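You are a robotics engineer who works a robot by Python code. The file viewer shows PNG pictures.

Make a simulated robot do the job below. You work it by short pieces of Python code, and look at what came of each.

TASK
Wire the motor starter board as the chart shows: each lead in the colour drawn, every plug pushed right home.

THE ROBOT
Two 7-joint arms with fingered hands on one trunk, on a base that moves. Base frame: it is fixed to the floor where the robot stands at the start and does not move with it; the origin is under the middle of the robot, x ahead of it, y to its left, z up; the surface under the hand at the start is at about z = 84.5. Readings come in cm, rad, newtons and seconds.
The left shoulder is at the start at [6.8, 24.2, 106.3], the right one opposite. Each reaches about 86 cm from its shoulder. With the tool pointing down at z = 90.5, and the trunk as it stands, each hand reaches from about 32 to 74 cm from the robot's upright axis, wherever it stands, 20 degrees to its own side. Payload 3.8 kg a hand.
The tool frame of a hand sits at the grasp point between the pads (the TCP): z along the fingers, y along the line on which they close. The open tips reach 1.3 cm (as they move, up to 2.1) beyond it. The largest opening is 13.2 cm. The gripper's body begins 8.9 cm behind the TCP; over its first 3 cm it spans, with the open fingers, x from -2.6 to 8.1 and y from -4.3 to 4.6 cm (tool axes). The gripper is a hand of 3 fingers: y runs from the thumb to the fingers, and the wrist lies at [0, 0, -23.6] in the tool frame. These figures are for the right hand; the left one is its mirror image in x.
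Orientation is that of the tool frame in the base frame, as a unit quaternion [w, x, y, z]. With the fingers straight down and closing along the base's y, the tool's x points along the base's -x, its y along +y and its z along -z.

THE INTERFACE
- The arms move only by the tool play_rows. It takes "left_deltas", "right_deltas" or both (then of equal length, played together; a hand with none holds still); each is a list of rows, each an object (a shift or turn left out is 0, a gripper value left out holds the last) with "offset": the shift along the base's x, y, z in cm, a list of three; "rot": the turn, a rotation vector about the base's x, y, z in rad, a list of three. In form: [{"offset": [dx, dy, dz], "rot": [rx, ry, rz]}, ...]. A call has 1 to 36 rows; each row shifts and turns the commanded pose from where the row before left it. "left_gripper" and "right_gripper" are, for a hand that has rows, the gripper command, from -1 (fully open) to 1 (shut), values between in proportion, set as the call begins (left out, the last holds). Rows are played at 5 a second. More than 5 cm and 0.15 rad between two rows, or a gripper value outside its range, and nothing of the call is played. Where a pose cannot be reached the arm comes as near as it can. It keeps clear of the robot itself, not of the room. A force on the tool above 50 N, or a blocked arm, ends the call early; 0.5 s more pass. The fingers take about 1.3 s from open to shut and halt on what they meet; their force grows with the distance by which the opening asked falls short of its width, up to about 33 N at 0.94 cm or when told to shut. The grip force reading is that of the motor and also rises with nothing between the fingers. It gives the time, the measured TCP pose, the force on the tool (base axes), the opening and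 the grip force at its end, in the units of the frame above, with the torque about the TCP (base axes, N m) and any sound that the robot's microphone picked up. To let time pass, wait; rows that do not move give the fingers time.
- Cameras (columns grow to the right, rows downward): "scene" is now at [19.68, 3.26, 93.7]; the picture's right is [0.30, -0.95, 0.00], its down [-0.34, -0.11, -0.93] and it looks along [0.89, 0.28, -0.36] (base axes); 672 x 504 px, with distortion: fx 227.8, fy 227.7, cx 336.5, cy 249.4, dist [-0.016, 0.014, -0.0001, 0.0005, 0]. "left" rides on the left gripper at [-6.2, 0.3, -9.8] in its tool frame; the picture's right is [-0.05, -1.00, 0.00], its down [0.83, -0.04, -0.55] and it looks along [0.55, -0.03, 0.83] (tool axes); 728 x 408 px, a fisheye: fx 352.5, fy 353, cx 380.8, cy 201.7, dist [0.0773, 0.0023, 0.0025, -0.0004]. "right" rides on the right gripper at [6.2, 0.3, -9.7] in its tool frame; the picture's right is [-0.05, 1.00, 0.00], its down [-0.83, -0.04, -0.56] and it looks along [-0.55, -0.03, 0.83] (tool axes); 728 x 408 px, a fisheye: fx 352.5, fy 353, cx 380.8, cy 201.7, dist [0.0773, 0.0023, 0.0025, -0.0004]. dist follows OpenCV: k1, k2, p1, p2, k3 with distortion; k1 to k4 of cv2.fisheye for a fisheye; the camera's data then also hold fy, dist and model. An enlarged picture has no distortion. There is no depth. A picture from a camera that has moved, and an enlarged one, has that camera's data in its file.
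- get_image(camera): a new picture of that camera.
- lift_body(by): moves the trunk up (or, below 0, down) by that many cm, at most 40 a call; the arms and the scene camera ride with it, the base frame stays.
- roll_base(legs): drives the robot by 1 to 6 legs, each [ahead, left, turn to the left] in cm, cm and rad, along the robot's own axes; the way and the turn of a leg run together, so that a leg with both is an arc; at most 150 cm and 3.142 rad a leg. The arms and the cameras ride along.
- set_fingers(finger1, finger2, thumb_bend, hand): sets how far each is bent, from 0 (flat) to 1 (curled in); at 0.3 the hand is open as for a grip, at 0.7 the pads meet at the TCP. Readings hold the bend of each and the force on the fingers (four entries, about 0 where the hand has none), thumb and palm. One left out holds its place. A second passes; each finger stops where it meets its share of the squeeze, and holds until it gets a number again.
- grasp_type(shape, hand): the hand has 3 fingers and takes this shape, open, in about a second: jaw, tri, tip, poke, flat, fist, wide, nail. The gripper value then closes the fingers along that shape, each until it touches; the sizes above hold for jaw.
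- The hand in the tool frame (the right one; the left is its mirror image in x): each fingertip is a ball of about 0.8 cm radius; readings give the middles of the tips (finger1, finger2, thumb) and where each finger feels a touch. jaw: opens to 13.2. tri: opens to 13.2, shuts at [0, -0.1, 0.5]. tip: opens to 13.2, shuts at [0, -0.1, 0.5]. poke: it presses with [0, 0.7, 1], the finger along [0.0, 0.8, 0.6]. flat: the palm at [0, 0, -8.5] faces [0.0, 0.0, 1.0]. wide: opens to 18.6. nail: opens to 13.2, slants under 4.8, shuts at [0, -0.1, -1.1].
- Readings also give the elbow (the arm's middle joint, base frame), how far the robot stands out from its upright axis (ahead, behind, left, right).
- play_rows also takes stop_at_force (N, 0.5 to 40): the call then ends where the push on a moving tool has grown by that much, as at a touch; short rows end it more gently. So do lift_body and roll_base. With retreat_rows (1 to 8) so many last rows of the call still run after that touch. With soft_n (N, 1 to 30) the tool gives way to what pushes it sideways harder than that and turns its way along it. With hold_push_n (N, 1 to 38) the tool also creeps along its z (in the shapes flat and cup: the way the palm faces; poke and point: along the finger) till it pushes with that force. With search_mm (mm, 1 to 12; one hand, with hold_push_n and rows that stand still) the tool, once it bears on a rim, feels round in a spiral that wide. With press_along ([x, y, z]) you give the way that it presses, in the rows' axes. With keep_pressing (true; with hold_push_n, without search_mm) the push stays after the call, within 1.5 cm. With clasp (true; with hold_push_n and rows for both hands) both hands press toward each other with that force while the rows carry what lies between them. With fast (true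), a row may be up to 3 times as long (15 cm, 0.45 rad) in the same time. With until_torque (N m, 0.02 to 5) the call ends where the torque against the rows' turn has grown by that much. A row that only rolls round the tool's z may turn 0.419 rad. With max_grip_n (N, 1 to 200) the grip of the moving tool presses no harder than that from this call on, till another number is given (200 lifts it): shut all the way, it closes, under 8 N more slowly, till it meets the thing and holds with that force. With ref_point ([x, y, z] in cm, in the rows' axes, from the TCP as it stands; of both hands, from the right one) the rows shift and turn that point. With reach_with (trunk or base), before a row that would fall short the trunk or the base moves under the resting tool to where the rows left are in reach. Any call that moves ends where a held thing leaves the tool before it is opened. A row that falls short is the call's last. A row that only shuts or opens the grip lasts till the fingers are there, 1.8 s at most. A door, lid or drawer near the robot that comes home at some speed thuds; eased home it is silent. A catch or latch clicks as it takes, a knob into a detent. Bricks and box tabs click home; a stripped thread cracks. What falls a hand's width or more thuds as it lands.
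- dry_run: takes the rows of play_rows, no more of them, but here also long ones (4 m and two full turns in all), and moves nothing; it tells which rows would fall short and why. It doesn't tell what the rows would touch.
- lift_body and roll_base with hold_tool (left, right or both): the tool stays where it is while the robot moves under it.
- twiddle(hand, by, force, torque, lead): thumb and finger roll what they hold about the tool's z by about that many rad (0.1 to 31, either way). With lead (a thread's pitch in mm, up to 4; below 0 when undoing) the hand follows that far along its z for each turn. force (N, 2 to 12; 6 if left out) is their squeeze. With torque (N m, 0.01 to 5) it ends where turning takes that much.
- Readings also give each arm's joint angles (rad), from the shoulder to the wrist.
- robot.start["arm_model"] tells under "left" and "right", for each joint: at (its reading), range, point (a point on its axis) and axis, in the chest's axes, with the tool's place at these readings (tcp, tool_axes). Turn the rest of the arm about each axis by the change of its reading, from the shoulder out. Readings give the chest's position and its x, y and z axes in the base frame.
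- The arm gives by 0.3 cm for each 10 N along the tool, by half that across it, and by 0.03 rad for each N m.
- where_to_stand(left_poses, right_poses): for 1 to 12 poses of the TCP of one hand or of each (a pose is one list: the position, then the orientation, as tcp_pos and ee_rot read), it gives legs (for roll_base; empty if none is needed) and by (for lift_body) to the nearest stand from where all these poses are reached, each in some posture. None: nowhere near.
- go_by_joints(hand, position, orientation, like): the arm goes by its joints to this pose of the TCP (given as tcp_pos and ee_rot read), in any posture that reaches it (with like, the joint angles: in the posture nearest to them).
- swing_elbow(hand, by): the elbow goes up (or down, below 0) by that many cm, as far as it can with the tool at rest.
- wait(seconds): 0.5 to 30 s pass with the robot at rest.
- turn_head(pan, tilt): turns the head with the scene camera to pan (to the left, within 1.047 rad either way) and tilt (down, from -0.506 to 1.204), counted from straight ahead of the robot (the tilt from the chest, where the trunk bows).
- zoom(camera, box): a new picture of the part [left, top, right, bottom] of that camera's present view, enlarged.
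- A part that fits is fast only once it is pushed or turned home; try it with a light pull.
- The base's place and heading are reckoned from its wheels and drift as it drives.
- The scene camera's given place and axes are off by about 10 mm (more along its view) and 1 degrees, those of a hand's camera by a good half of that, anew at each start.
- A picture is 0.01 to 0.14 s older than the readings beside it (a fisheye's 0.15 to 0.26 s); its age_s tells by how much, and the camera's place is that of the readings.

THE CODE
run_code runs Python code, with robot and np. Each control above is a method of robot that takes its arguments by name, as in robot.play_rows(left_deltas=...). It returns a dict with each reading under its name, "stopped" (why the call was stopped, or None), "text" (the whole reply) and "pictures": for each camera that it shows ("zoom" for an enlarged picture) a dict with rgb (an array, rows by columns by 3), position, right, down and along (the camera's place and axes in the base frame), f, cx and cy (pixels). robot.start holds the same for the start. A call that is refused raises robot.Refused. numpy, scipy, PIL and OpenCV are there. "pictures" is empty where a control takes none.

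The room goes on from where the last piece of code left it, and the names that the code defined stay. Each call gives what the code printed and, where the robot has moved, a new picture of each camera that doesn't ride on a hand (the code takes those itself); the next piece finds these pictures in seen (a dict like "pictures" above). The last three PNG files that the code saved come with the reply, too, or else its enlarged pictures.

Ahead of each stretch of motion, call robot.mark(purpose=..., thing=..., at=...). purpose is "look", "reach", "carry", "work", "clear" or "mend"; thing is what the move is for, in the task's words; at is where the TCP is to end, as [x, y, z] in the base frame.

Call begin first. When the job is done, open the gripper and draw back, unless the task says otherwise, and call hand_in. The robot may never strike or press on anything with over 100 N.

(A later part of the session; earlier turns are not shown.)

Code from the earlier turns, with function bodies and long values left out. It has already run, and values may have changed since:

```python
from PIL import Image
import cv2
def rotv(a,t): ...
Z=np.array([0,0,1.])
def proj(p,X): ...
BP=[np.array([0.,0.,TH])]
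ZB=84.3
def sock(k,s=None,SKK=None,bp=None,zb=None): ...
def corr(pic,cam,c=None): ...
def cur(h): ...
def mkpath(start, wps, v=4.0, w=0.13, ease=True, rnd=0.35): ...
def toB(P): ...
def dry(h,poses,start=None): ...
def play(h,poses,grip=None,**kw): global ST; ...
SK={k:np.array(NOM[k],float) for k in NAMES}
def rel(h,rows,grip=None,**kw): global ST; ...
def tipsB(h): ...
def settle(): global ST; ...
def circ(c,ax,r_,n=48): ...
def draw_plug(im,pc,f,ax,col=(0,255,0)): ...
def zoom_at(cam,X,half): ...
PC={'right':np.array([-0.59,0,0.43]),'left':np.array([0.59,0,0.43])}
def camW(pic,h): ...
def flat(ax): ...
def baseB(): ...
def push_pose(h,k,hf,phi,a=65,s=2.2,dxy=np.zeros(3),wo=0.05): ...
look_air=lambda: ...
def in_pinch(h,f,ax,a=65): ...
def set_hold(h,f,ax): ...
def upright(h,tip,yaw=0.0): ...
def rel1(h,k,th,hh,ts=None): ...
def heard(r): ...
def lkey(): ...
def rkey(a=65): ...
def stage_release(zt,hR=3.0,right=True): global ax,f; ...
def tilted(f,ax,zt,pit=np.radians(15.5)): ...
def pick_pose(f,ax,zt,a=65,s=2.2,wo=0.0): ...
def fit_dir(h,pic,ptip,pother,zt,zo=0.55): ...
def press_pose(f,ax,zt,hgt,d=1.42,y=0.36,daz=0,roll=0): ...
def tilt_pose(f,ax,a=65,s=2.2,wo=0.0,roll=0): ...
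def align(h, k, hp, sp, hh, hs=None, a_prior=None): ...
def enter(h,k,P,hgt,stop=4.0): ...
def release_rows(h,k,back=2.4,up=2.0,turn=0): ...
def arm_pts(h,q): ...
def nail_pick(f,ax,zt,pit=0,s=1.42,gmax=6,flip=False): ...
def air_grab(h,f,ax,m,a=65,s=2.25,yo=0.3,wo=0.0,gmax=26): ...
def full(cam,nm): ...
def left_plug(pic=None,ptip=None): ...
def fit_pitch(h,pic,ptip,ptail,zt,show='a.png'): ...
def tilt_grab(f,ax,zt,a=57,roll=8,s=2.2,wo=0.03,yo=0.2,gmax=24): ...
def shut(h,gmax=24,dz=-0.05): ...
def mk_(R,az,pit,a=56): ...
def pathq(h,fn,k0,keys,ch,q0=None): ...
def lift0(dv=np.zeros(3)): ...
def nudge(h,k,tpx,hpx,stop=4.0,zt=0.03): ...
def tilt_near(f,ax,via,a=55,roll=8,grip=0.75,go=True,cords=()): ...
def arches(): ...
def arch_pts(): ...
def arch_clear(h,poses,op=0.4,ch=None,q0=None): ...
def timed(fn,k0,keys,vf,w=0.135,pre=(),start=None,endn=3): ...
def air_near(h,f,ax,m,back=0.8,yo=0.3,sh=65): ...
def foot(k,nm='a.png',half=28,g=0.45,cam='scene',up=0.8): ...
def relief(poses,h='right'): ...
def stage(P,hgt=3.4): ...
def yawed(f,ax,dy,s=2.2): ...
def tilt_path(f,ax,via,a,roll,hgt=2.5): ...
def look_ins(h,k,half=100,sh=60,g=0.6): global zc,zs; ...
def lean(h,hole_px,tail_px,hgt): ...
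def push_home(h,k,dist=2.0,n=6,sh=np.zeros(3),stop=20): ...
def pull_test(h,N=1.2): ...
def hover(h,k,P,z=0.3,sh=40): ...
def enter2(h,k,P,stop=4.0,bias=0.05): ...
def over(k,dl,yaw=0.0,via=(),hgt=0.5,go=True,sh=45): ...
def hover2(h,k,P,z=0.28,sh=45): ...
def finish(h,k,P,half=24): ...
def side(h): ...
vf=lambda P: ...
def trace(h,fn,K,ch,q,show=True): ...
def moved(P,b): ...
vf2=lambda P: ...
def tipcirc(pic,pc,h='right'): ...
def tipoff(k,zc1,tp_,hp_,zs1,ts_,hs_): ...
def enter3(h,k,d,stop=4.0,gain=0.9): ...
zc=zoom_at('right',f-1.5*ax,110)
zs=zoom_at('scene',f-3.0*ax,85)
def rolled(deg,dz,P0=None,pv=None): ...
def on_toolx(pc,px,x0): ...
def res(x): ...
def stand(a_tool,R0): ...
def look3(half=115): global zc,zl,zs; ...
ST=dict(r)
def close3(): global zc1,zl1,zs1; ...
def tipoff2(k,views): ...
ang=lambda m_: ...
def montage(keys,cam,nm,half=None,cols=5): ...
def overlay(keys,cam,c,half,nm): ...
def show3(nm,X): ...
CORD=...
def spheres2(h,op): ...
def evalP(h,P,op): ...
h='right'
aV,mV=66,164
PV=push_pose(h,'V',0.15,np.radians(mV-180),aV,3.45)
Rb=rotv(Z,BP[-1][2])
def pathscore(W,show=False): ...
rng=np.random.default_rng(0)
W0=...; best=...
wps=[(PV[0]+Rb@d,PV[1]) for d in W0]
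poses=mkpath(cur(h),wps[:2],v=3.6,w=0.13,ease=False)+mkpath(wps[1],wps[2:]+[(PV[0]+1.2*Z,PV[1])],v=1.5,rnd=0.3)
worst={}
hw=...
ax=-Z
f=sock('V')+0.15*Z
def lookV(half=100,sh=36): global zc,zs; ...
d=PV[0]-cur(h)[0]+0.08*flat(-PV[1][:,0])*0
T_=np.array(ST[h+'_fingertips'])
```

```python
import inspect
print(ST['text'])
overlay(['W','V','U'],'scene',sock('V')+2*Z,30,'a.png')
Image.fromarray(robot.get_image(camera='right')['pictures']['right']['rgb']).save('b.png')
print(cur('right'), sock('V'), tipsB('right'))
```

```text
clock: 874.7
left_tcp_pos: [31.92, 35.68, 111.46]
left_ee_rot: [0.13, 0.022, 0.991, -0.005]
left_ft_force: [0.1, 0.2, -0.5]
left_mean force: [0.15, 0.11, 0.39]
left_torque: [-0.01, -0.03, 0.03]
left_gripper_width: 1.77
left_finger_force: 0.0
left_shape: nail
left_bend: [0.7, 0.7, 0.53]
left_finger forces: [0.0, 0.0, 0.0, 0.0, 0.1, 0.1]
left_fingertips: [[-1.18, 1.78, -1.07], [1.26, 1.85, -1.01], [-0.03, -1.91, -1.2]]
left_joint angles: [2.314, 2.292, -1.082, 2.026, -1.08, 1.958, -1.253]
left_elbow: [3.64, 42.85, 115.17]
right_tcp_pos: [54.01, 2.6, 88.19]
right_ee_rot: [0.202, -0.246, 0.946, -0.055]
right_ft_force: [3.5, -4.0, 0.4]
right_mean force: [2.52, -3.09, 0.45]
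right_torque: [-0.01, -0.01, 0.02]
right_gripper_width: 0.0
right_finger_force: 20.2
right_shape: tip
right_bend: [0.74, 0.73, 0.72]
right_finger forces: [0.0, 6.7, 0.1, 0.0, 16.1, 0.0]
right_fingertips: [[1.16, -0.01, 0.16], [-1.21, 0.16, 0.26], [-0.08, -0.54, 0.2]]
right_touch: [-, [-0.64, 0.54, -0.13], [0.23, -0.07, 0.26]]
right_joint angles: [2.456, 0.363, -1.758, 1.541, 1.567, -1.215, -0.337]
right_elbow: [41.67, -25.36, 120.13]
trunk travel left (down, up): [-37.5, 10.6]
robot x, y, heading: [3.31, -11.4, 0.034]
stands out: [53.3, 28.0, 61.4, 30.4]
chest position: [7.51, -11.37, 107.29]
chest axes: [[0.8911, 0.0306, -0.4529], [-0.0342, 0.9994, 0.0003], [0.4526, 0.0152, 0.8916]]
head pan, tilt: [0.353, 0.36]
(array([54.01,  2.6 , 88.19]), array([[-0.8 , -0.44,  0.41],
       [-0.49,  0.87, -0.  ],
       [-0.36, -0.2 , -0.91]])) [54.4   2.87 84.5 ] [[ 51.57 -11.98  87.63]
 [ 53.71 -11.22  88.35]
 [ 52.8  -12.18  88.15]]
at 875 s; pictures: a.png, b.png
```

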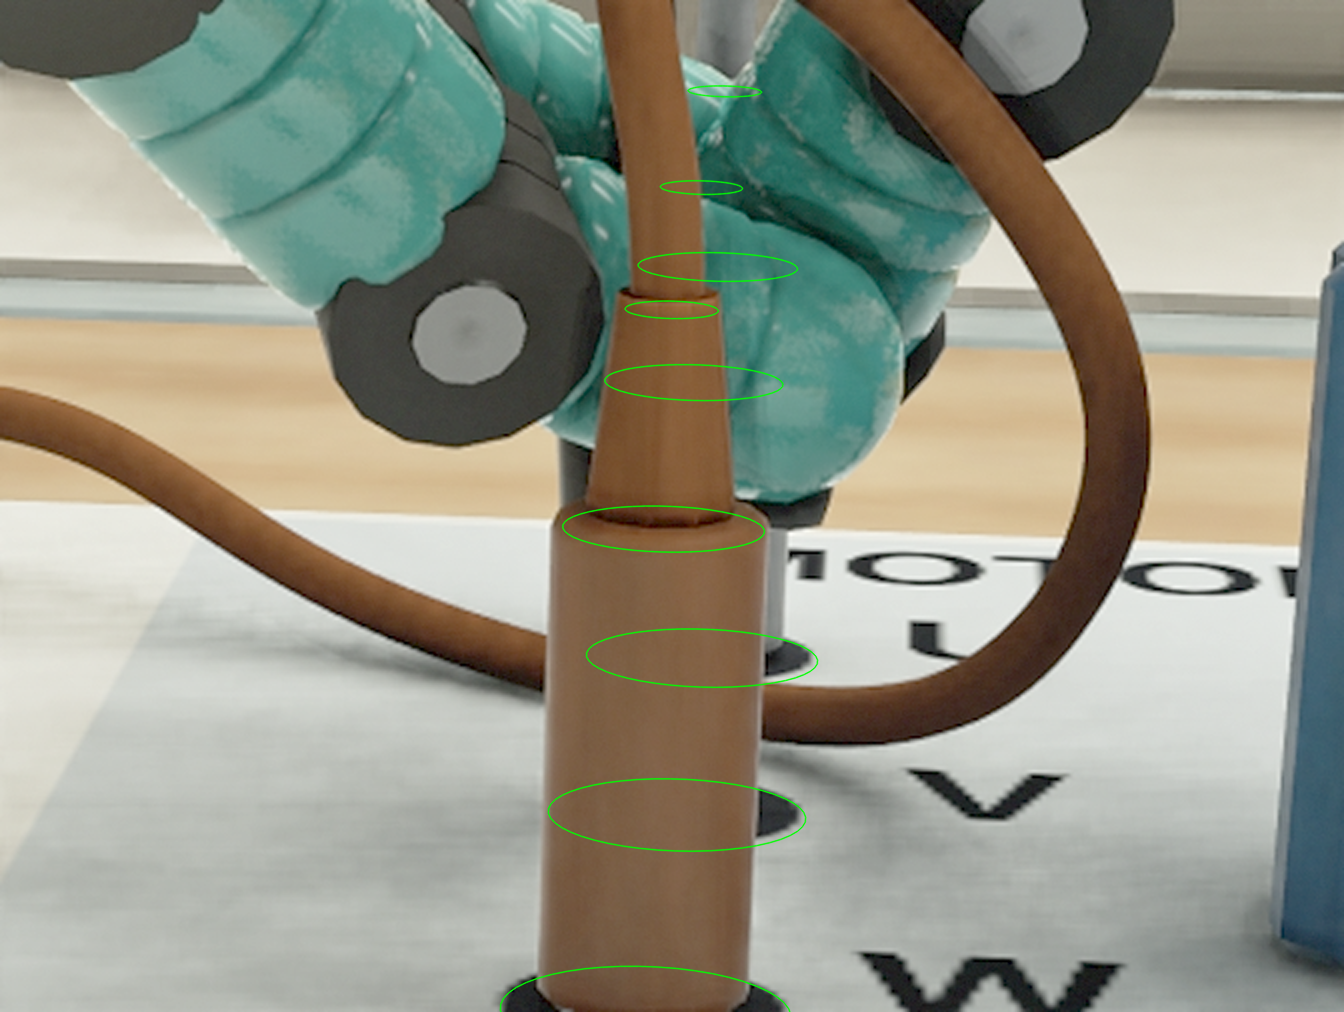

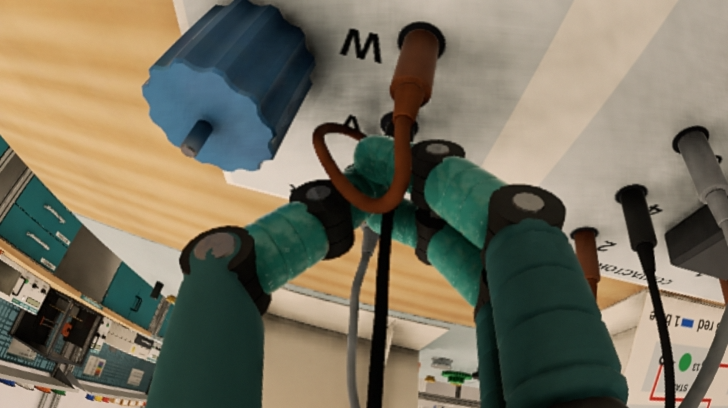

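```python
robot.mark(purpose='work',thing='black plug in socket V: press right home',at=list(map(float,cur('right')[0]-0.9*Z)))
sh=np.array([2.5,-3.1,0])/30
ok=push_home('right','V',1.2,n=6,sh=sh,stop=17)
print(ST['text'])
overlay(['W','V','U'],'scene',sock('V')+2*Z,30,'a.png')
overlay(['V'],'right',sock('V')+1*Z,60,'b.png')
```

```text
stopped: stopped in row 6 (right hand): the force on the tool changed by as much as was asked; the commanded pose now lies on the row's line, as far along as the tool got t 876.8 posB [ 52.96 -12.07  88.13] F [2.7, -4.1, 1.8] w 0.0 ff 32.5 fF [0.0, 0.0, 0.0, 0.0, 0.0, 0.1]
[] down 0.06 [[1.24, -0.02, 0.27], [-1.17, -0.82, -0.15], [-0.11, -0.12, -0.07]] [2.94 4.37 3.76]
clock: 876.8
left_tcp_pos: [31.88, 35.67, 111.5]
left_ee_rot: [0.131, 0.022, 0.991, -0.005]
left_ft_force: [0.1, -0.9, 0.5]
left_torque: [0.01, -0.02, 0.03]
left_gripper_width: 1.77
left_finger_force: 0.1
left_shape: nail
left_bend: [0.7, 0.7, 0.53]
left_finger forces: [0.1, 0.1, 0.0, 0.0, 0.0, 0.0]
left_fingertips: [[-1.18, 1.78, -1.07], [1.26, 1.85, -1.01], [-0.03, -1.91, -1.2]]
left_joint angles: [2.314, 2.292, -1.079, 2.023, -1.079, 1.962, -1.253]
left_elbow: [3.64, 42.85, 115.17]
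right_tcp_pos: [54.52, 2.31, 88.13]
right_ee_rot: [0.207, -0.244, 0.946, -0.056]
right_ft_force: [2.7, -4.1, 1.8]
right_torque: [-0.07, -0.02, 0.01]
right_gripper_width: 0.0
right_finger_force: 32.5
right_shape: tip
right_bend: [0.74, 0.78, 0.75]
right_finger forces: [0.0, 0.0, 0.0, 0.0, 0.0, 0.1]
right_fingertips: [[1.24, -0.02, 0.27], [-1.17, -0.82, -0.15], [-0.11, -0.12, -0.07]]
right_joint angles: [2.452, 0.37, -1.761, 1.541, 1.555, -1.213, -0.332]
right_elbow: [41.6, -25.54, 120.01]
right joints allow a turn about the tool's z of: [3.316, -2.618]
trunk travel left (down, up): [-37.4, 10.8]
robot x, y, heading: [3.31, -11.4, 0.034]
stands out: [54.0, 28.0, 61.4, 30.4]
chest position: [7.45, -11.3, 107.21]
chest axes: [[0.8906, 0.0307, -0.4537], [-0.0342, 0.9994, 0.0004], [0.4535, 0.0151, 0.8911]]
head pan, tilt: [0.353, 0.36]
stopped in row 6 (right hand): the force on the tool changed by as much as was asked; the commanded pose now lies on the row's line, as far along as the tool got
at 877 s; pictures: scene, a.png, b.png
```

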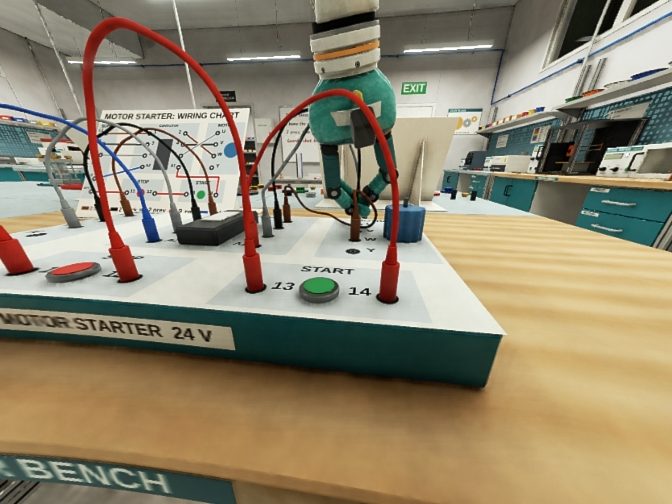

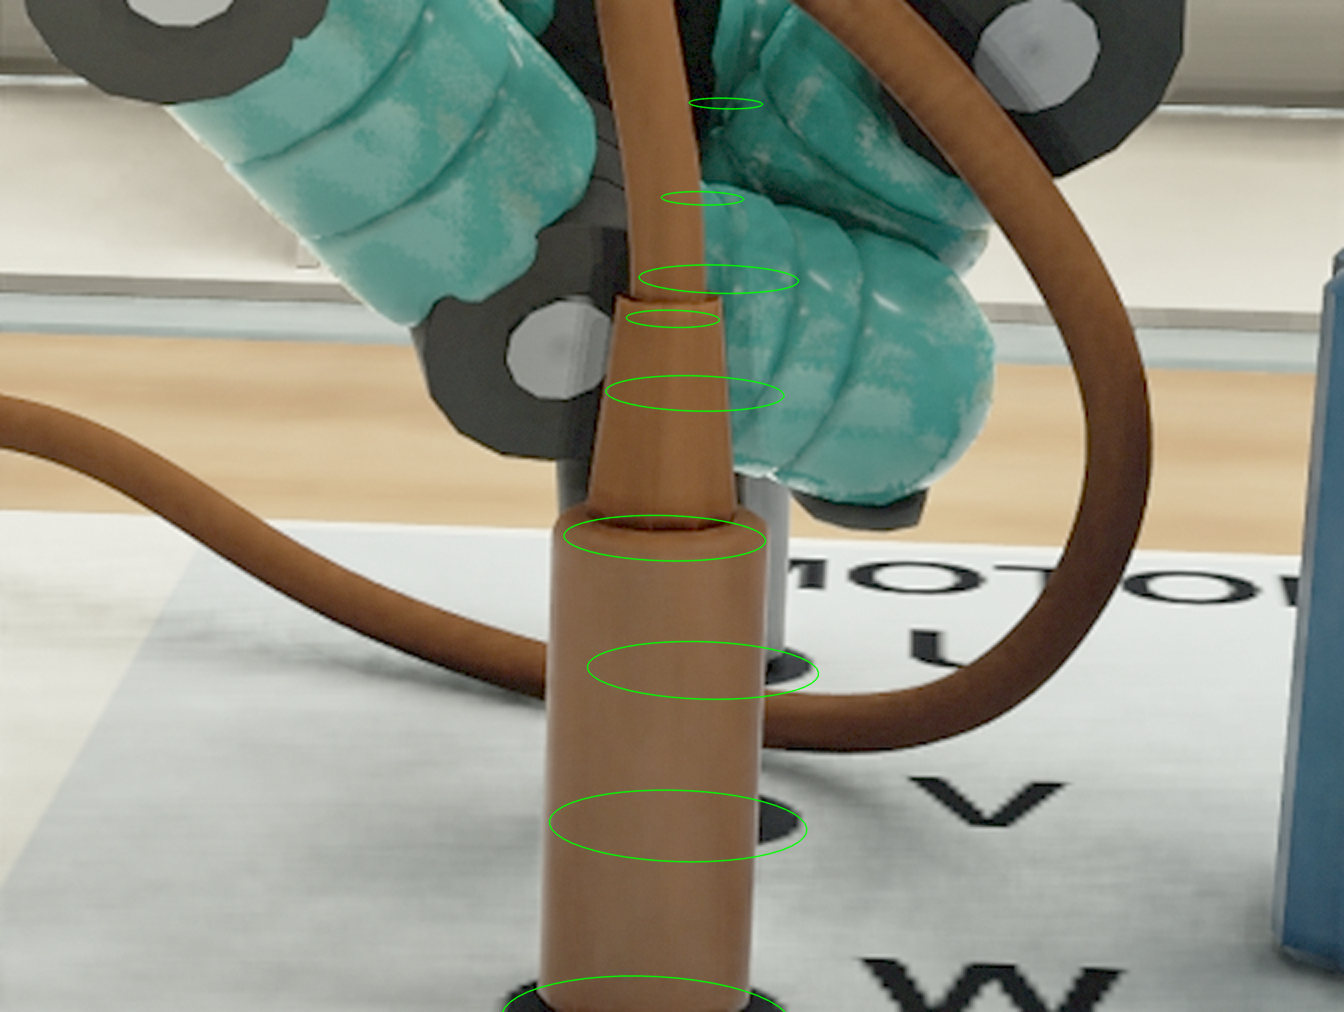

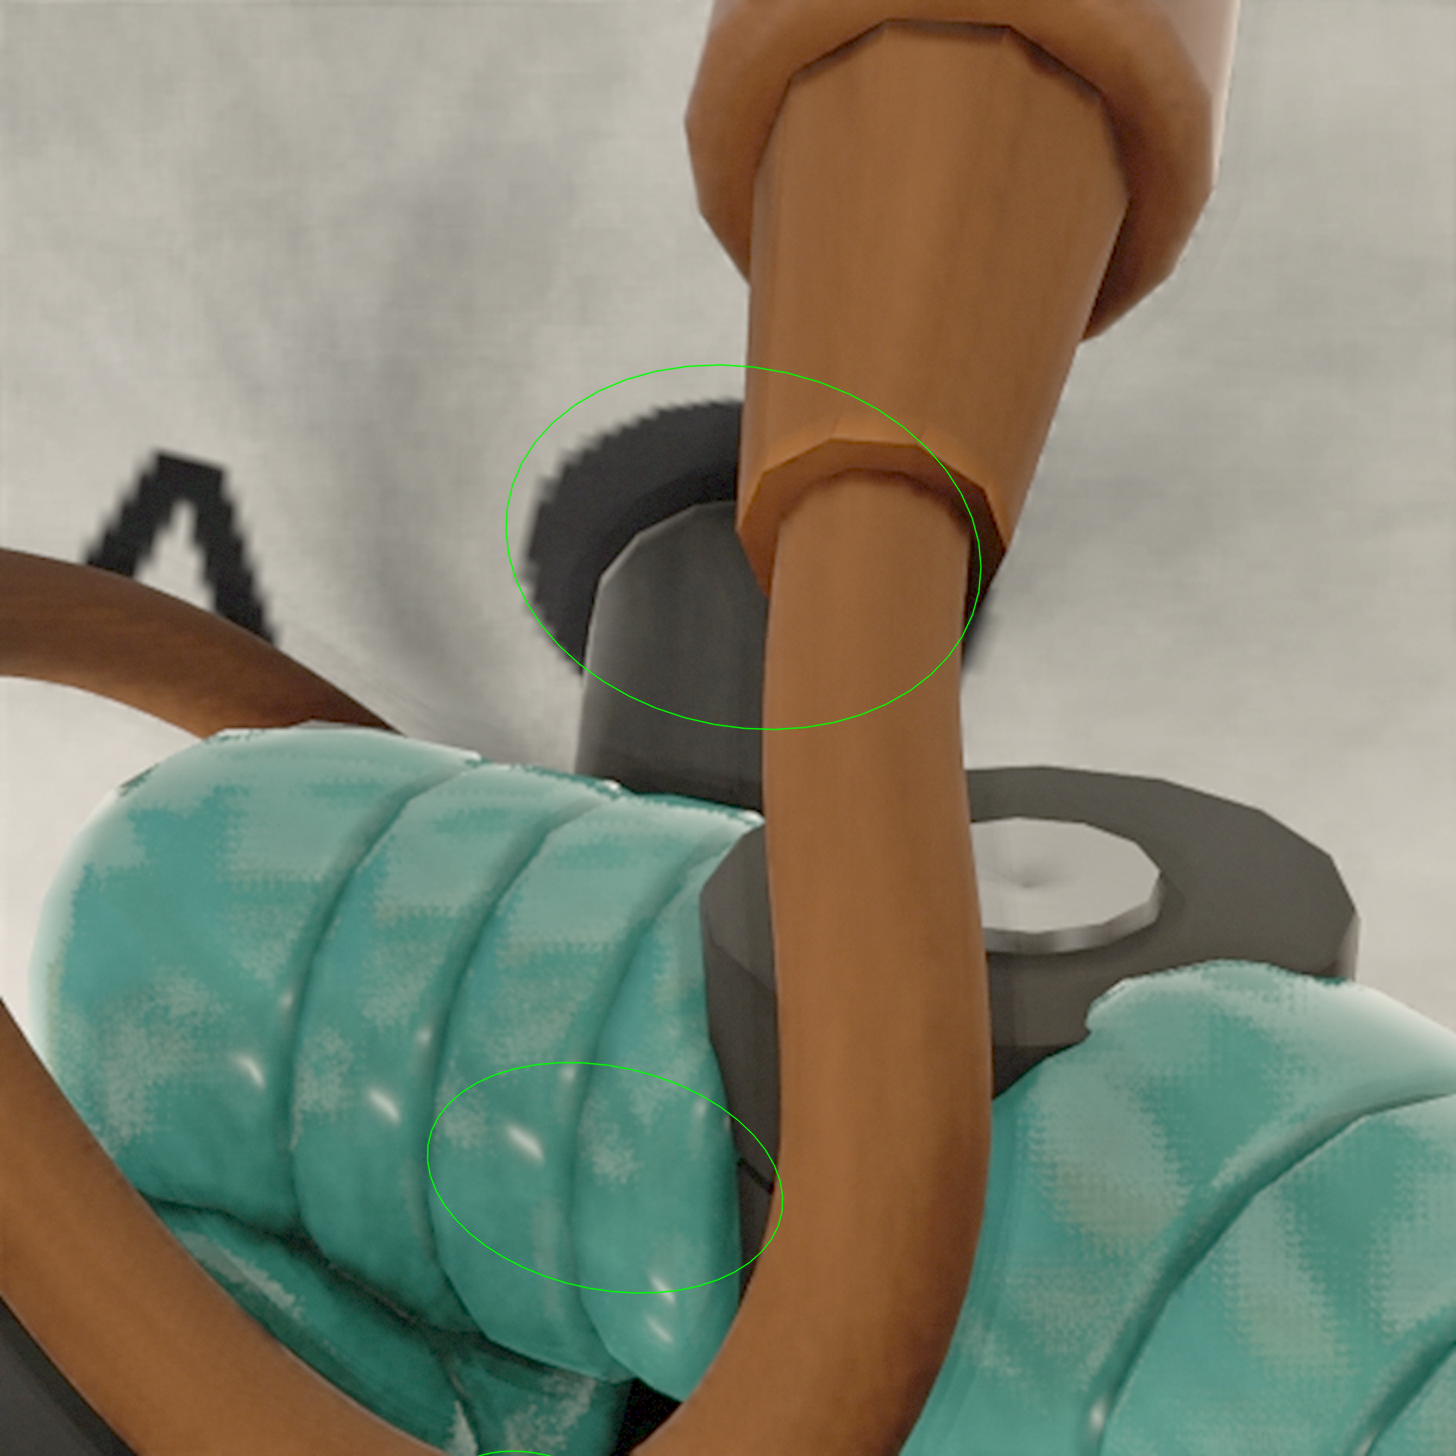

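```python
z=zoom_at('right',sock('V')+4*Z,130); Image.fromarray((255*(z['rgb']/255.)**0.55).astype(np.uint8)).save('a.png')
z=zoom_at('scene',sock('V')+5*Z,45); Image.fromarray((255*(z['rgb']/255.)**0.55).astype(np.uint8)).save('b.png')
Image.fromarray(robot.get_image(camera='left')['pictures']['left']['rgb']).save('c.png')
print(tipsB('right'),toB(sock('V')))
```

```text
[[ 51.96 -12.43  87.44]
 [ 54.1  -12.55  88.86]
 [ 53.06 -12.15  88.26]] [[ 53.  -11.5  84.5]]
at 877 s; pictures: a.png, b.png, c.png
```

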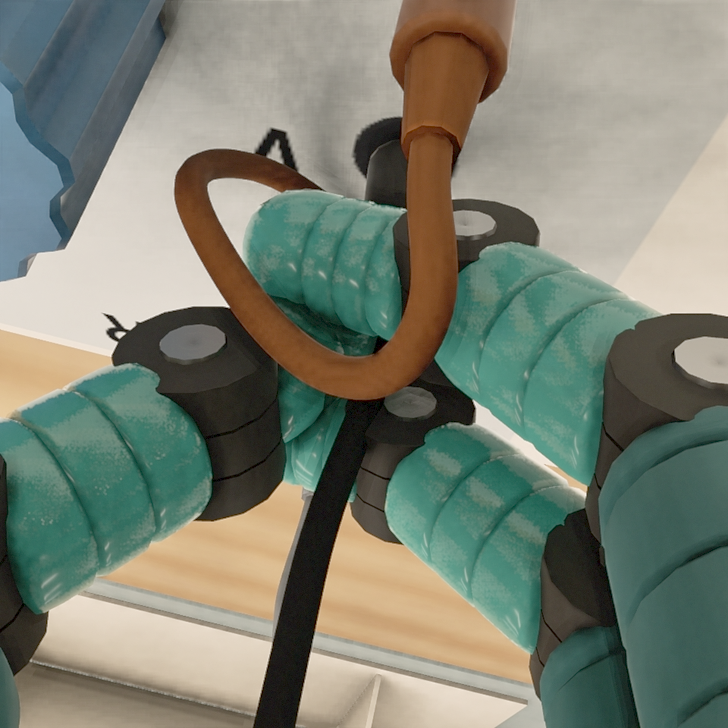

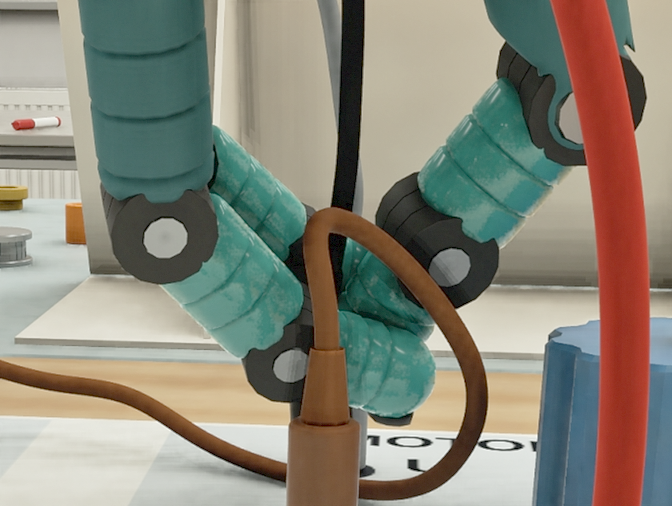

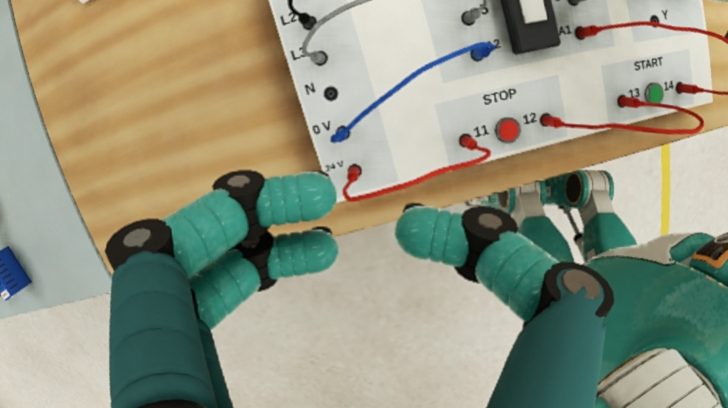

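```python
ims=[]
for k in ['V','W']:
    z=zoom_at('right',sock(k),45); pc=camW(z,'right'); im=(255*np.clip((z['rgb']/255.)*2.2,0,1)**0.5).astype(np.uint8)
    print(k,pc['position'],pc['f'],np.linalg.norm(pc['position']-sock(k)),np.degrees(np.arcsin((pc['position'][2]-ZB)/np.linalg.norm(pc['position']-sock(k)))))
    ims.append(im); globals()['z'+k]=z
Image.fromarray(np.hstack(ims)).save('a.png')
```

```text
V [45.06 -0.28 94.98] 2684.4 14.391755524798118 46.76883658620073
W [45.06 -0.28 94.98] 2324.5 12.01500647008612 60.776684662940035
at 877 s; pictures: a.png
```

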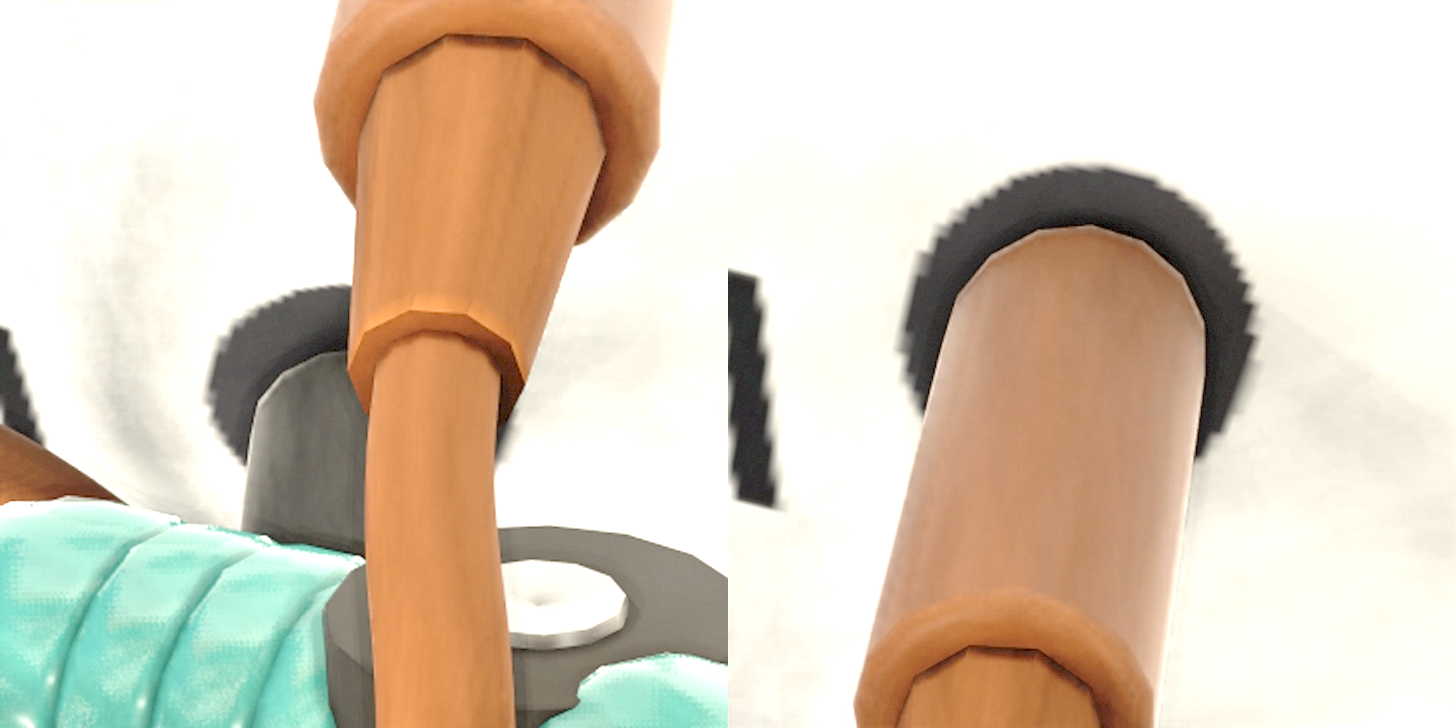

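```python
def rect(z,k,half=1.3,n=520):
    pc=camW(z,'right'); d=sock(k)-pc['position']; d[2]=0; d/=np.linalg.norm(d); s=np.cross(d,Z)
    a=np.linspace(-half,half,n); G=sock(k)+(-a[:,None,None])*d+a[None,:,None]*s
    px=proj(pc,G.reshape(-1,3)).reshape(n,n,2).astype(np.float32)
    im=cv2.remap(z['rgb'],px[...,0],px[...,1],cv2.INTER_CUBIC)
    v=sock(k)-0.55*d-pc['position']; print(k,'elev',np.degrees(np.arctan2(-v[2],np.hypot(*v[:2]))))
    return (255*np.clip(im/255.*2.2,0,1)**0.5).astype(np.uint8)
Image.fromarray(np.hstack([rect(zc,'V'),rect(zV,'V'),rect(zW,'W')])).save('a.png')
```

```text
V elev 48.40663208347826
V elev 48.40663208347826
W elev 63.11666592291944
at 877 s; pictures: a.png
```

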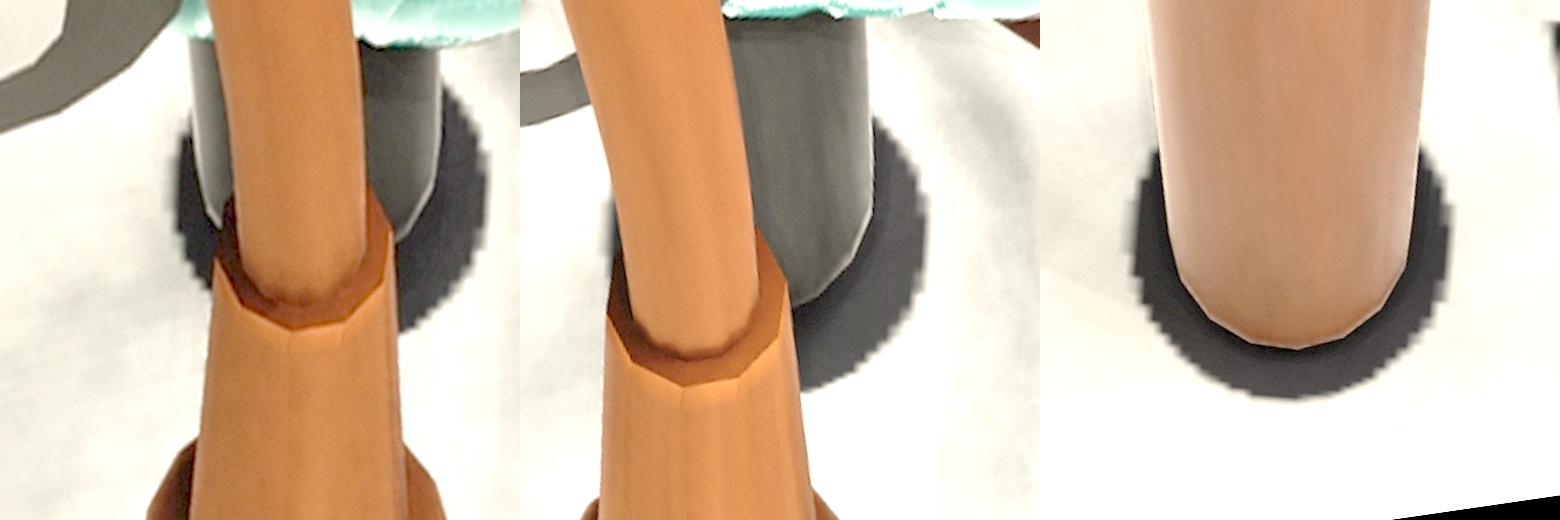

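```python
settle(); print(ST['right_mean force'],ST['right_finger forces'],ST['right_fingertips'],ST['right_touch'] if 'right_touch' in ST else '')
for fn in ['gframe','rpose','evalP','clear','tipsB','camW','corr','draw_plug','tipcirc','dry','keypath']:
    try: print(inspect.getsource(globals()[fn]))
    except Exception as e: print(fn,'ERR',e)
print(PC,BP[-1])
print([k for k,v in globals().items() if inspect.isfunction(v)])
```

```text
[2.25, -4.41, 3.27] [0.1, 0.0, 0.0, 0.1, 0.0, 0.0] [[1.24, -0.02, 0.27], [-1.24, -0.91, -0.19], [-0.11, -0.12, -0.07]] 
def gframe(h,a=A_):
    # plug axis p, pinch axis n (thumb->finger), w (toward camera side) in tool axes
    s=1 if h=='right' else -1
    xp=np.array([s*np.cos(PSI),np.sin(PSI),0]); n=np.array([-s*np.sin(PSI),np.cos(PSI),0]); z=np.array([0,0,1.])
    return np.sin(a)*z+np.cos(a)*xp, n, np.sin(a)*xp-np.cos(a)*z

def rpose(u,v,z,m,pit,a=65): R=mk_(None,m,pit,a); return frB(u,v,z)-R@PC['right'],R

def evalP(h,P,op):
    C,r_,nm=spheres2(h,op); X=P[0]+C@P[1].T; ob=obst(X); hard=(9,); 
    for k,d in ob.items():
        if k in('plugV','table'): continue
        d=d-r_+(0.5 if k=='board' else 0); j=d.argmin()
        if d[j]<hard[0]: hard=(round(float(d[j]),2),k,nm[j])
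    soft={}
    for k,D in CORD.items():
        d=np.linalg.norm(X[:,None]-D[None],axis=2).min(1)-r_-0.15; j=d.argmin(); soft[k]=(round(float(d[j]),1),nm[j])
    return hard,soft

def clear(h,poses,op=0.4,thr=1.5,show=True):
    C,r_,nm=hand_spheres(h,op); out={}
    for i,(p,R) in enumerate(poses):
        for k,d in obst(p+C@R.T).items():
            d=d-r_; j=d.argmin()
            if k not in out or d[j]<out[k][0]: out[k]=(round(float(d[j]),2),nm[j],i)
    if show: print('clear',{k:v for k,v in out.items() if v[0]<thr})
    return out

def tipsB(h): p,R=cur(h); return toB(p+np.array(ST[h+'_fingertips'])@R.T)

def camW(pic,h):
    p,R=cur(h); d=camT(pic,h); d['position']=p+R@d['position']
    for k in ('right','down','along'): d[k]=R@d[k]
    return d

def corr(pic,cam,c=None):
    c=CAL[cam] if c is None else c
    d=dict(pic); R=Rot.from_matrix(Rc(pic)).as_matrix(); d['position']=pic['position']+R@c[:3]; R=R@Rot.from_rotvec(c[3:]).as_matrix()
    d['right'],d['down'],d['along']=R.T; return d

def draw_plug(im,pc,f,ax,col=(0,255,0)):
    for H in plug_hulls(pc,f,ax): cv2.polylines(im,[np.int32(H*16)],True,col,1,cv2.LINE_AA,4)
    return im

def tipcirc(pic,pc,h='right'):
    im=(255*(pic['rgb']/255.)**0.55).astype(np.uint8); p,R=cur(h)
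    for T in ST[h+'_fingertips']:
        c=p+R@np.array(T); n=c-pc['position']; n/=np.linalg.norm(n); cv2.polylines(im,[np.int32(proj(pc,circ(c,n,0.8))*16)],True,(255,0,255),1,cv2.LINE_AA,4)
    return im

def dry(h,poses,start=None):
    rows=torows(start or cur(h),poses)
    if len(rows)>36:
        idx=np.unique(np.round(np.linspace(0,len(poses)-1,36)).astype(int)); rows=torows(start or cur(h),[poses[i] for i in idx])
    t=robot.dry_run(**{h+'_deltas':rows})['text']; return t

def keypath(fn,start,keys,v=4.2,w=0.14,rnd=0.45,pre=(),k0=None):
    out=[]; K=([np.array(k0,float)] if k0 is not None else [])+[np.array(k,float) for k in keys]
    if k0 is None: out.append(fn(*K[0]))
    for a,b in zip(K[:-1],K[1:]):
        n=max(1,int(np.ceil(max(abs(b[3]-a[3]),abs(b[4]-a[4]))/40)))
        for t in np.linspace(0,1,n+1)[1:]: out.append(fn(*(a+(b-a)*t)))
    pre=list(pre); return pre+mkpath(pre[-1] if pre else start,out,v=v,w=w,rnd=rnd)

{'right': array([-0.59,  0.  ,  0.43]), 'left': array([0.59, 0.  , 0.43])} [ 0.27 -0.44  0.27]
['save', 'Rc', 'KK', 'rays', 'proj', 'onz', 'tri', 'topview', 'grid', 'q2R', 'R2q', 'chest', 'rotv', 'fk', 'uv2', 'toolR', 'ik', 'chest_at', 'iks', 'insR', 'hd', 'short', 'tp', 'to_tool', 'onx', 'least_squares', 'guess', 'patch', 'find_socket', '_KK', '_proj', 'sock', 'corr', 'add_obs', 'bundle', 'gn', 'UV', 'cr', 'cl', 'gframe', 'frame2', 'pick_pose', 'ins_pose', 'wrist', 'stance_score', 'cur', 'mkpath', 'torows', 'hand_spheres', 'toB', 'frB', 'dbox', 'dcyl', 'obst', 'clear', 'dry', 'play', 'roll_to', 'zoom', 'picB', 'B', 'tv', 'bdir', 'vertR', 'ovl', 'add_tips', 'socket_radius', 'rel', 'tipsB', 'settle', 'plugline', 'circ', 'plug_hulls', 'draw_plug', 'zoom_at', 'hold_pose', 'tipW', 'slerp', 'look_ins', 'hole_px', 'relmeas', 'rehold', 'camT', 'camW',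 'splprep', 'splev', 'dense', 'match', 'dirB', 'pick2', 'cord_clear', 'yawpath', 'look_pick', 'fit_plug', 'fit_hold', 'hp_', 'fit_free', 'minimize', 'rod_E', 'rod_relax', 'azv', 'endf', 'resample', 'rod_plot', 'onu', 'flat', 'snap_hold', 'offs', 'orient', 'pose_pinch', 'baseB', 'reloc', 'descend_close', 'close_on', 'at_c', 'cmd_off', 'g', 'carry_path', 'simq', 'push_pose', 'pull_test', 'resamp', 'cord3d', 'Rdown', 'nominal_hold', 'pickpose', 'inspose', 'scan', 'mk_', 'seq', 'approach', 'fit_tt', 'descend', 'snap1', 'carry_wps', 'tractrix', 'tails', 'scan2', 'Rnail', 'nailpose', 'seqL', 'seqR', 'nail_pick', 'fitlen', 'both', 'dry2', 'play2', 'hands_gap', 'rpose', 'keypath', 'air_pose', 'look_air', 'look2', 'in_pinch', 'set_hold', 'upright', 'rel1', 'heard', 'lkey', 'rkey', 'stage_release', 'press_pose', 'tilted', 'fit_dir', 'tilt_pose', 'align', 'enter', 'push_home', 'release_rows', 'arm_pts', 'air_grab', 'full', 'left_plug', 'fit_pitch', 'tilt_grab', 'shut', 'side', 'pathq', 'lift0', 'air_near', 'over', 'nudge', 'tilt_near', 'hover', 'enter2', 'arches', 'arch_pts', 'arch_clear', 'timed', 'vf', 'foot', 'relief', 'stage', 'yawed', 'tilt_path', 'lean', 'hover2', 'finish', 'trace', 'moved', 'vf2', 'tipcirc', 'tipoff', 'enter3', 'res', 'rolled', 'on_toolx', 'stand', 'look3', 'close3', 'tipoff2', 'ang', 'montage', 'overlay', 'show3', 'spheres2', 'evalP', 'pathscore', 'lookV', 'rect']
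at 877 s; pictures: scene
```

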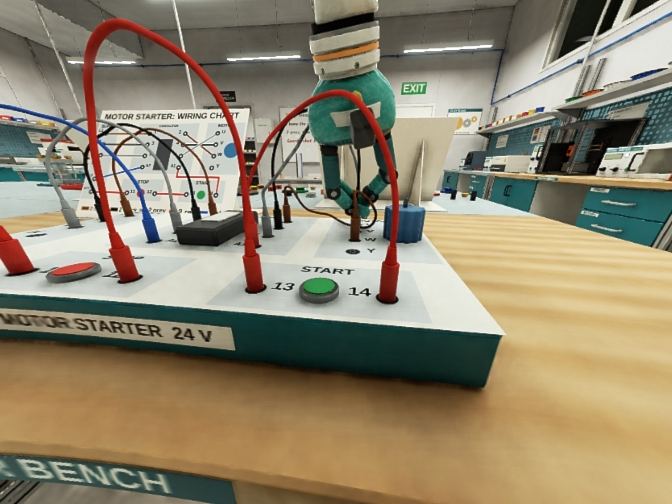

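```python
p0,R0=cur('right')
def upr(tilt,yaw=0.0,h=2.3,yy=0.34):
    z=R0[:,2]; axr=np.cross(z,-Z); an=np.arcsin(np.linalg.norm(axr)); axr/=np.linalg.norm(axr)
    R=rotv(Z,yaw)@rotv(axr,an-np.radians(tilt))@R0
    return sock('V')+h*Z-R@np.array([0,yy,0.35]),R
print({k:v.shape for k,v in CORD.items()})
for k,D in CORD.items():
    Db=toB(D); print(k); print(np.round(Db[::max(1,len(Db)//22)]-[0,0,ZB],1).tolist())
print('now',evalP('right',(p0,R0),0.0))
for t in (0,6,12):
    for yaw in (-0.3,-0.15,0,0.15,0.3):
        P=upr(t,yaw); print(t,yaw,evalP('right',P,1.9))
print(dry('right',mkpath((p0,R0),[upr(0)])))
```

```text
{'brown': (30, 3), 'black': (47, 3), 'grey': (50, 3), 'red': (50, 3)}
brown
[[49.0, -11.4, 4.2], [49.0, -11.4, 4.6], [48.9, -11.3, 5.1], [49.0, -11.3, 5.5], [49.1, -11.4, 5.9], [49.5, -11.4, 6.0], [49.9, -11.5, 6.0], [50.2, -11.8, 5.9], [50.5, -12.1, 5.8], [50.6, -12.4, 5.5], [50.7, -12.8, 5.2], [50.7, -13.0, 4.9], [50.8, -13.3, 4.6], [50.9, -13.5, 4.2], [51.1, -13.7, 3.8], [51.2, -13.8, 3.5], [51.4, -14.0, 3.1], [51.6, -14.1, 2.7], [51.8, -14.2, 2.3], [52.0, -14.2, 2.0], [52.3, -14.2, 1.7], [52.6, -14.2, 1.4], [52.9, -14.1, 1.1], [53.3, -14.0, 0.8], [53.6, -13.8, 0.6], [53.9, -13.6, 0.4], [54.2, -13.3, 0.3], [54.5, -13.0, 0.2], [54.8, -12.7, 0.2], [55.0, -12.3, 0.2]]
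black
[[52.8, -11.4, 6.4], [52.9, -11.3, 7.5], [52.9, -11.3, 8.7], [52.9, -11.3, 9.9], [53.1, -11.2, 11.1], [53.3, -11.0, 12.2], [53.7, -10.6, 13.3], [54.0, -10.0, 14.2], [54.2, -9.0, 14.9], [54.3, -7.9, 15.3], [54.4, -6.8, 15.5], [54.4, -5.6, 15.5], [54.2, -4.4, 15.3], [53.9, -3.4, 14.8], [53.7, -2.4, 14.2], [53.5, -1.6, 13.3], [53.5, -0.9, 12.4], [53.5, -0.4, 11.3], [53.3, -0.1, 10.2], [53.1, 0.0, 9.0], [52.9, 0.1, 7.9], [52.7, 0.1, 6.7], [52.7, 0.1, 5.5], [52.8, 0.0, 4.3]]
grey
[[56.3, -11.9, 5.3], [57.1, -11.6, 6.0], [57.4, -11.4, 7.1], [57.5, -11.1, 8.2], [57.6, -10.7, 9.3], [57.3, -10.4, 10.4], [56.8, -10.2, 11.4], [56.1, -10.1, 12.3], [55.3, -10.0, 13.1], [54.3, -9.8, 13.8], [53.3, -9.5, 14.1], [52.2, -9.1, 14.3], [51.1, -8.7, 14.3], [50.1, -8.1, 14.2], [49.6, -7.2, 13.7], [49.4, -6.4, 13.0], [48.9, -5.8, 12.1], [48.3, -5.3, 11.3], [47.9, -4.7, 10.3], [47.8, -4.1, 9.4], [48.0, -3.2, 8.6], [48.3, -2.4, 7.9], [48.5, -1.5, 7.1], [48.8, -0.7, 6.4], [49.0, -0.0, 5.5]]
red
[[45.0, -0.0, 4.0], [45.3, 0.0, 5.2], [45.4, -0.1, 6.4], [45.3, -0.4, 7.5], [45.2, -0.9, 8.6], [44.9, -1.5, 9.6], [44.5, -2.3, 10.6], [44.1, -3.0, 11.4], [43.7, -3.9, 12.1], [43.2, -4.8, 12.7], [42.6, -5.8, 13.2], [42.1, -6.8, 13.6], [41.5, -7.8, 13.8], [40.8, -8.8, 13.8], [40.2, -9.8, 13.7], [39.5, -10.8, 13.4], [38.8, -11.7, 12.9], [38.2, -12.5, 12.2], [37.7, -13.2, 11.4], [37.3, -13.8, 10.4], [36.9, -14.2, 9.3], [36.6, -14.4, 8.2], [36.4, -14.6, 7.0], [36.2, -14.6, 5.8], [36.1, -14.6, 4.6]]
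now ((0.87, 'motor', 'thumb'), {'brown': (1.1, 'thumb'), 'black': (0.9, 'block'), 'grey': (-0.9, 'palm'), 'red': (2.1, 'cam')})
0 -0.3 ((-0.95, 'motor', 'thumb'), {'brown': (0.2, 'thumb'), 'black': (-2.1, 'palm'), 'grey': (-2.3, 'palm'), 'red': (3.4, 'cam')})
0 -0.15 ((-0.56, 'motor', 'thumb'), {'brown': (0.5, 'thumb'), 'black': (-1.9, 'palm'), 'grey': (-2.2, 'palm'), 'red': (3.7, 'cam')})
0 0 ((0.0, 'motor', 'thumb'), {'brown': (0.8, 'thumb'), 'black': (-1.8, 'palm'), 'grey': (-2.1, 'palm'), 'red': (4.2, 'cam')})
0 0.15 ((0.62, 'motor', 'thumb'), {'brown': (1.1, 'thumb'), 'black': (-1.6, 'palm'), 'grey': (-2.0, 'palm'), 'red': (4.8, 'cam')})
0 0.3 ((1.1, 'plugW', 'f1'), {'brown': (1.3, 'thumb'), 'black': (-1.4, 'palm'), 'grey': (-1.8, 'palm'), 'red': (5.5, 'cam')})
6 -0.3 ((-0.74, 'motor', 'thumb'), {'brown': (0.3, 'thumb'), 'black': (-1.0, 'palm'), 'grey': (-2.0, 'palm'), 'red': (2.4, 'cam')})
6 -0.15 ((-0.55, 'motor', 'thumb'), {'brown': (0.6, 'thumb'), 'black': (-0.8, 'palm'), 'grey': (-1.9, 'palm'), 'red': (2.8, 'cam')})
6 0 ((-0.08, 'motor', 'thumb'), {'brown': (0.9, 'thumb'), 'black': (-0.6, 'palm'), 'grey': (-1.8, 'palm'), 'red': (3.3, 'cam')})
6 0.15 ((0.49, 'motor', 'thumb'), {'brown': (1.2, 'thumb'), 'black': (-0.5, 'palm'), 'grey': (-1.6, 'palm'), 'red': (4.0, 'cam')})
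6 0.3 ((1.1, 'motor', 'thumb'), {'brown': (1.4, 'thumb'), 'black': (-0.6, 'block'), 'grey': (-1.3, 'palm'), 'red': (4.7, 'cam')})
12 -0.3 ((-0.64, 'motor', 'thumb'), {'brown': (0.3, 'thumb'), 'black': (-0.5, 'block'), 'grey': (-1.7, 'palm'), 'red': (1.8, 'cam')})
12 -0.15 ((-0.46, 'motor', 'thumb'), {'brown': (0.7, 'thumb'), 'black': (-0.8, 'block'), 'grey': (-1.7, 'palm'), 'red': (2.2, 'cam')})
12 0 ((-0.12, 'motor', 'thumb'), {'brown': (1.0, 'thumb'), 'black': (-1.0, 'block'), 'grey': (-1.5, 'palm'), 'red': (2.7, 'cam')})
12 0.15 ((0.38, 'motor', 'thumb'), {'brown': (1.3, 'thumb'), 'black': (-1.1, 'block'), 'grey': (-1.2, 'palm'), 'red': (3.3, 'cam')})
12 0.3 ((0.94, 'motor', 'thumb'), {'brown': (1.4, 'f1'), 'black': (-1.2, 'block'), 'grey': (-0.8, 'palm'), 'red': (4.1, 'cam')})
every row is in reach
right fingertips at the last pose, as now bent (base frame): [[53.3, 2.0, 86.8], [55.8, 2.5, 87.2], [54.4, 2.6, 87.0]]
at 877 s; pictures: scene
```

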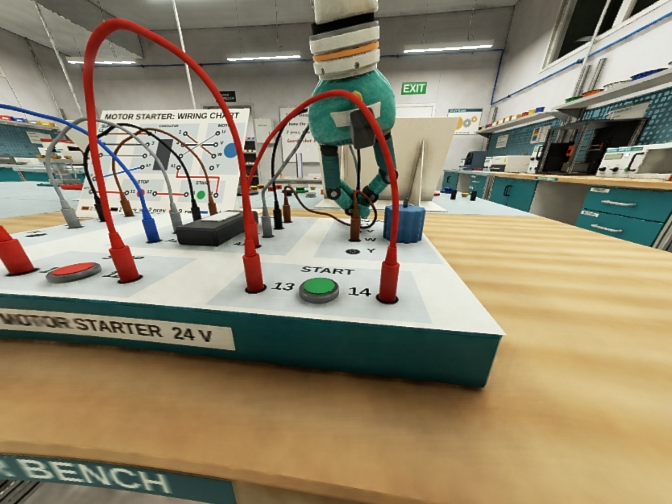

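```python
Rb=rotv(Z,BP[-1][2])
def hold3(az,tx,ty,h=2.1,yy=0.3):
    y=np.array([np.cos(np.radians(az)),np.sin(np.radians(az)),0]); z=-Z; x=np.cross(y,z)
    R=np.c_[x,y,z]@rotv(np.array([0,1.,0]),-np.radians(tx))@rotv(np.array([1.,0,0]),np.radians(ty))
    R=Rb@R
    return sock('V')+h*Z-R@np.array([0,yy,0.35]),R
print(hold3(101,21,12)[1],R0)
for az in (100,110,120,130):
  for tx in (14,20):
    for ty in (0,6,12):
        P=hold3(az,tx,ty); print(az,tx,ty,evalP('right',P,1.6))
```

```text
[[-0.83 -0.37  0.41]
 [-0.42  0.91 -0.03]
 [-0.36 -0.19 -0.91]] [[-0.8  -0.44  0.42]
 [-0.48  0.88 -0.  ]
 [-0.36 -0.2  -0.91]]
100 14 0 ((-0.51, 'motor', 'thumb'), {'brown': (0.4, 'thumb'), 'black': (0.0, 'block'), 'grey': (-0.7, 'palm'), 'red': (3.0, 'cam')})
100 14 6 ((-0.41, 'motor', 'thumb'), {'brown': (0.5, 'thumb'), 'black': (-0.9, 'block'), 'grey': (-1.4, 'palm'), 'red': (2.6, 'cam')})
100 14 12 ((-0.12, 'motor', 'thumb'), {'brown': (0.7, 'thumb'), 'black': (-1.3, 'block'), 'grey': (-1.9, 'palm'), 'red': (2.3, 'cam')})
100 20 0 ((-0.67, 'motor', 'thumb'), {'brown': (0.4, 'thumb'), 'black': (0.6, 'block'), 'grey': (0.1, 'palm'), 'red': (3.0, 'cam')})
100 20 6 ((-0.6, 'motor', 'thumb'), {'brown': (0.5, 'thumb'), 'black': (0.1, 'block'), 'grey': (-0.5, 'palm'), 'red': (2.8, 'cam')})
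100 20 12 ((-0.32, 'motor', 'thumb'), {'brown': (0.6, 'thumb'), 'black': (0.0, 'block'), 'grey': (-1.2, 'block'), 'red': (2.4, 'wrist')})
110 14 0 ((0.1, 'motor', 'thumb'), {'brown': (0.7, 'thumb'), 'black': (-0.1, 'block'), 'grey': (-0.2, 'palm'), 'red': (3.7, 'cam')})
110 14 6 ((0.11, 'motor', 'thumb'), {'brown': (0.9, 'thumb'), 'black': (-0.8, 'block'), 'grey': (-0.8, 'palm'), 'red': (3.1, 'cam')})
110 14 12 ((0.25, 'motor', 'thumb'), {'brown': (1.0, 'thumb'), 'black': (-0.9, 'block'), 'grey': (-1.3, 'palm'), 'red': (2.7, 'cam')})
110 20 0 ((-0.08, 'motor', 'thumb'), {'brown': (0.7, 'thumb'), 'black': (0.6, 'block'), 'grey': (0.7, 'palm'), 'red': (3.6, 'cam')})
110 20 6 ((-0.12, 'motor', 'thumb'), {'brown': (0.8, 'thumb'), 'black': (0.2, 'block'), 'grey': (-0.2, 'block'), 'red': (3.2, 'cam')})
110 20 12 ((-0.0, 'motor', 'thumb'), {'brown': (1.0, 'thumb'), 'black': (0.3, 'block'), 'grey': (-1.0, 'block'), 'red': (2.5, 'palm')})
120 14 0 ((0.78, 'motor', 'thumb'), {'brown': (1.0, 'thumb'), 'black': (-0.2, 'block'), 'grey': (0.1, 'block'), 'red': (4.7, 'cam')})
120 14 6 ((0.72, 'motor', 'thumb'), {'brown': (1.2, 'thumb'), 'black': (-0.7, 'block'), 'grey': (-0.7, 'block'), 'red': (4.0, 'cam')})
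120 14 12 ((0.76, 'motor', 'thumb'), {'brown': (1.3, 'thumb'), 'black': (-0.5, 'block'), 'grey': (-1.1, 'block'), 'red': (3.3, 'cam')})
120 20 0 ((0.59, 'motor', 'thumb'), {'brown': (0.8, 'f1'), 'black': (0.6, 'block'), 'grey': (0.9, 'block'), 'red': (4.5, 'cam')})
120 20 6 ((0.48, 'motor', 'thumb'), {'brown': (1.1, 'thumb'), 'black': (0.4, 'block'), 'grey': (0.0, 'block'), 'red': (3.8, 'palm')})
120 20 12 ((0.48, 'motor', 'thumb'), {'brown': (1.3, 'thumb'), 'black': (0.7, 'block'), 'grey': (-0.8, 'block'), 'red': (2.7, 'palm')})
130 14 0 ((0.25, 'plugW', 'f1'), {'brown': (0.3, 'f1'), 'black': (-0.4, 'block'), 'grey': (0.0, 'block'), 'red': (6.0, 'cam')})
130 14 6 ((0.34, 'plugW', 'f1'), {'brown': (0.7, 'f1'), 'black': (-0.6, 'block'), 'grey': (-0.7, 'block'), 'red': (4.9, 'palm')})
130 14 12 ((0.4, 'plugW', 'f1'), {'brown': (1.0, 'f1'), 'black': (-0.1, 'block'), 'grey': (-1.2, 'block'), 'red': (3.5, 'palm')})
130 20 0 ((0.12, 'plugW', 'f1'), {'brown': (0.2, 'f1'), 'black': (0.6, 'block'), 'grey': (0.9, 'block'), 'red': (5.7, 'palm')})
130 20 6 ((0.19, 'plugW', 'f1'), {'brown': (0.6, 'f1'), 'black': (0.5, 'block'), 'grey': (0.2, 'block'), 'red': (4.3, 'palm')})
130 20 12 ((0.32, 'plugW', 'f1'), {'brown': (0.9, 'f1'), 'black': (1.0, 'block'), 'grey': (-0.5, 'block'), 'red': (3.0, 'palm')})
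at 877 s; pictures: none, as the robot has not moved
```

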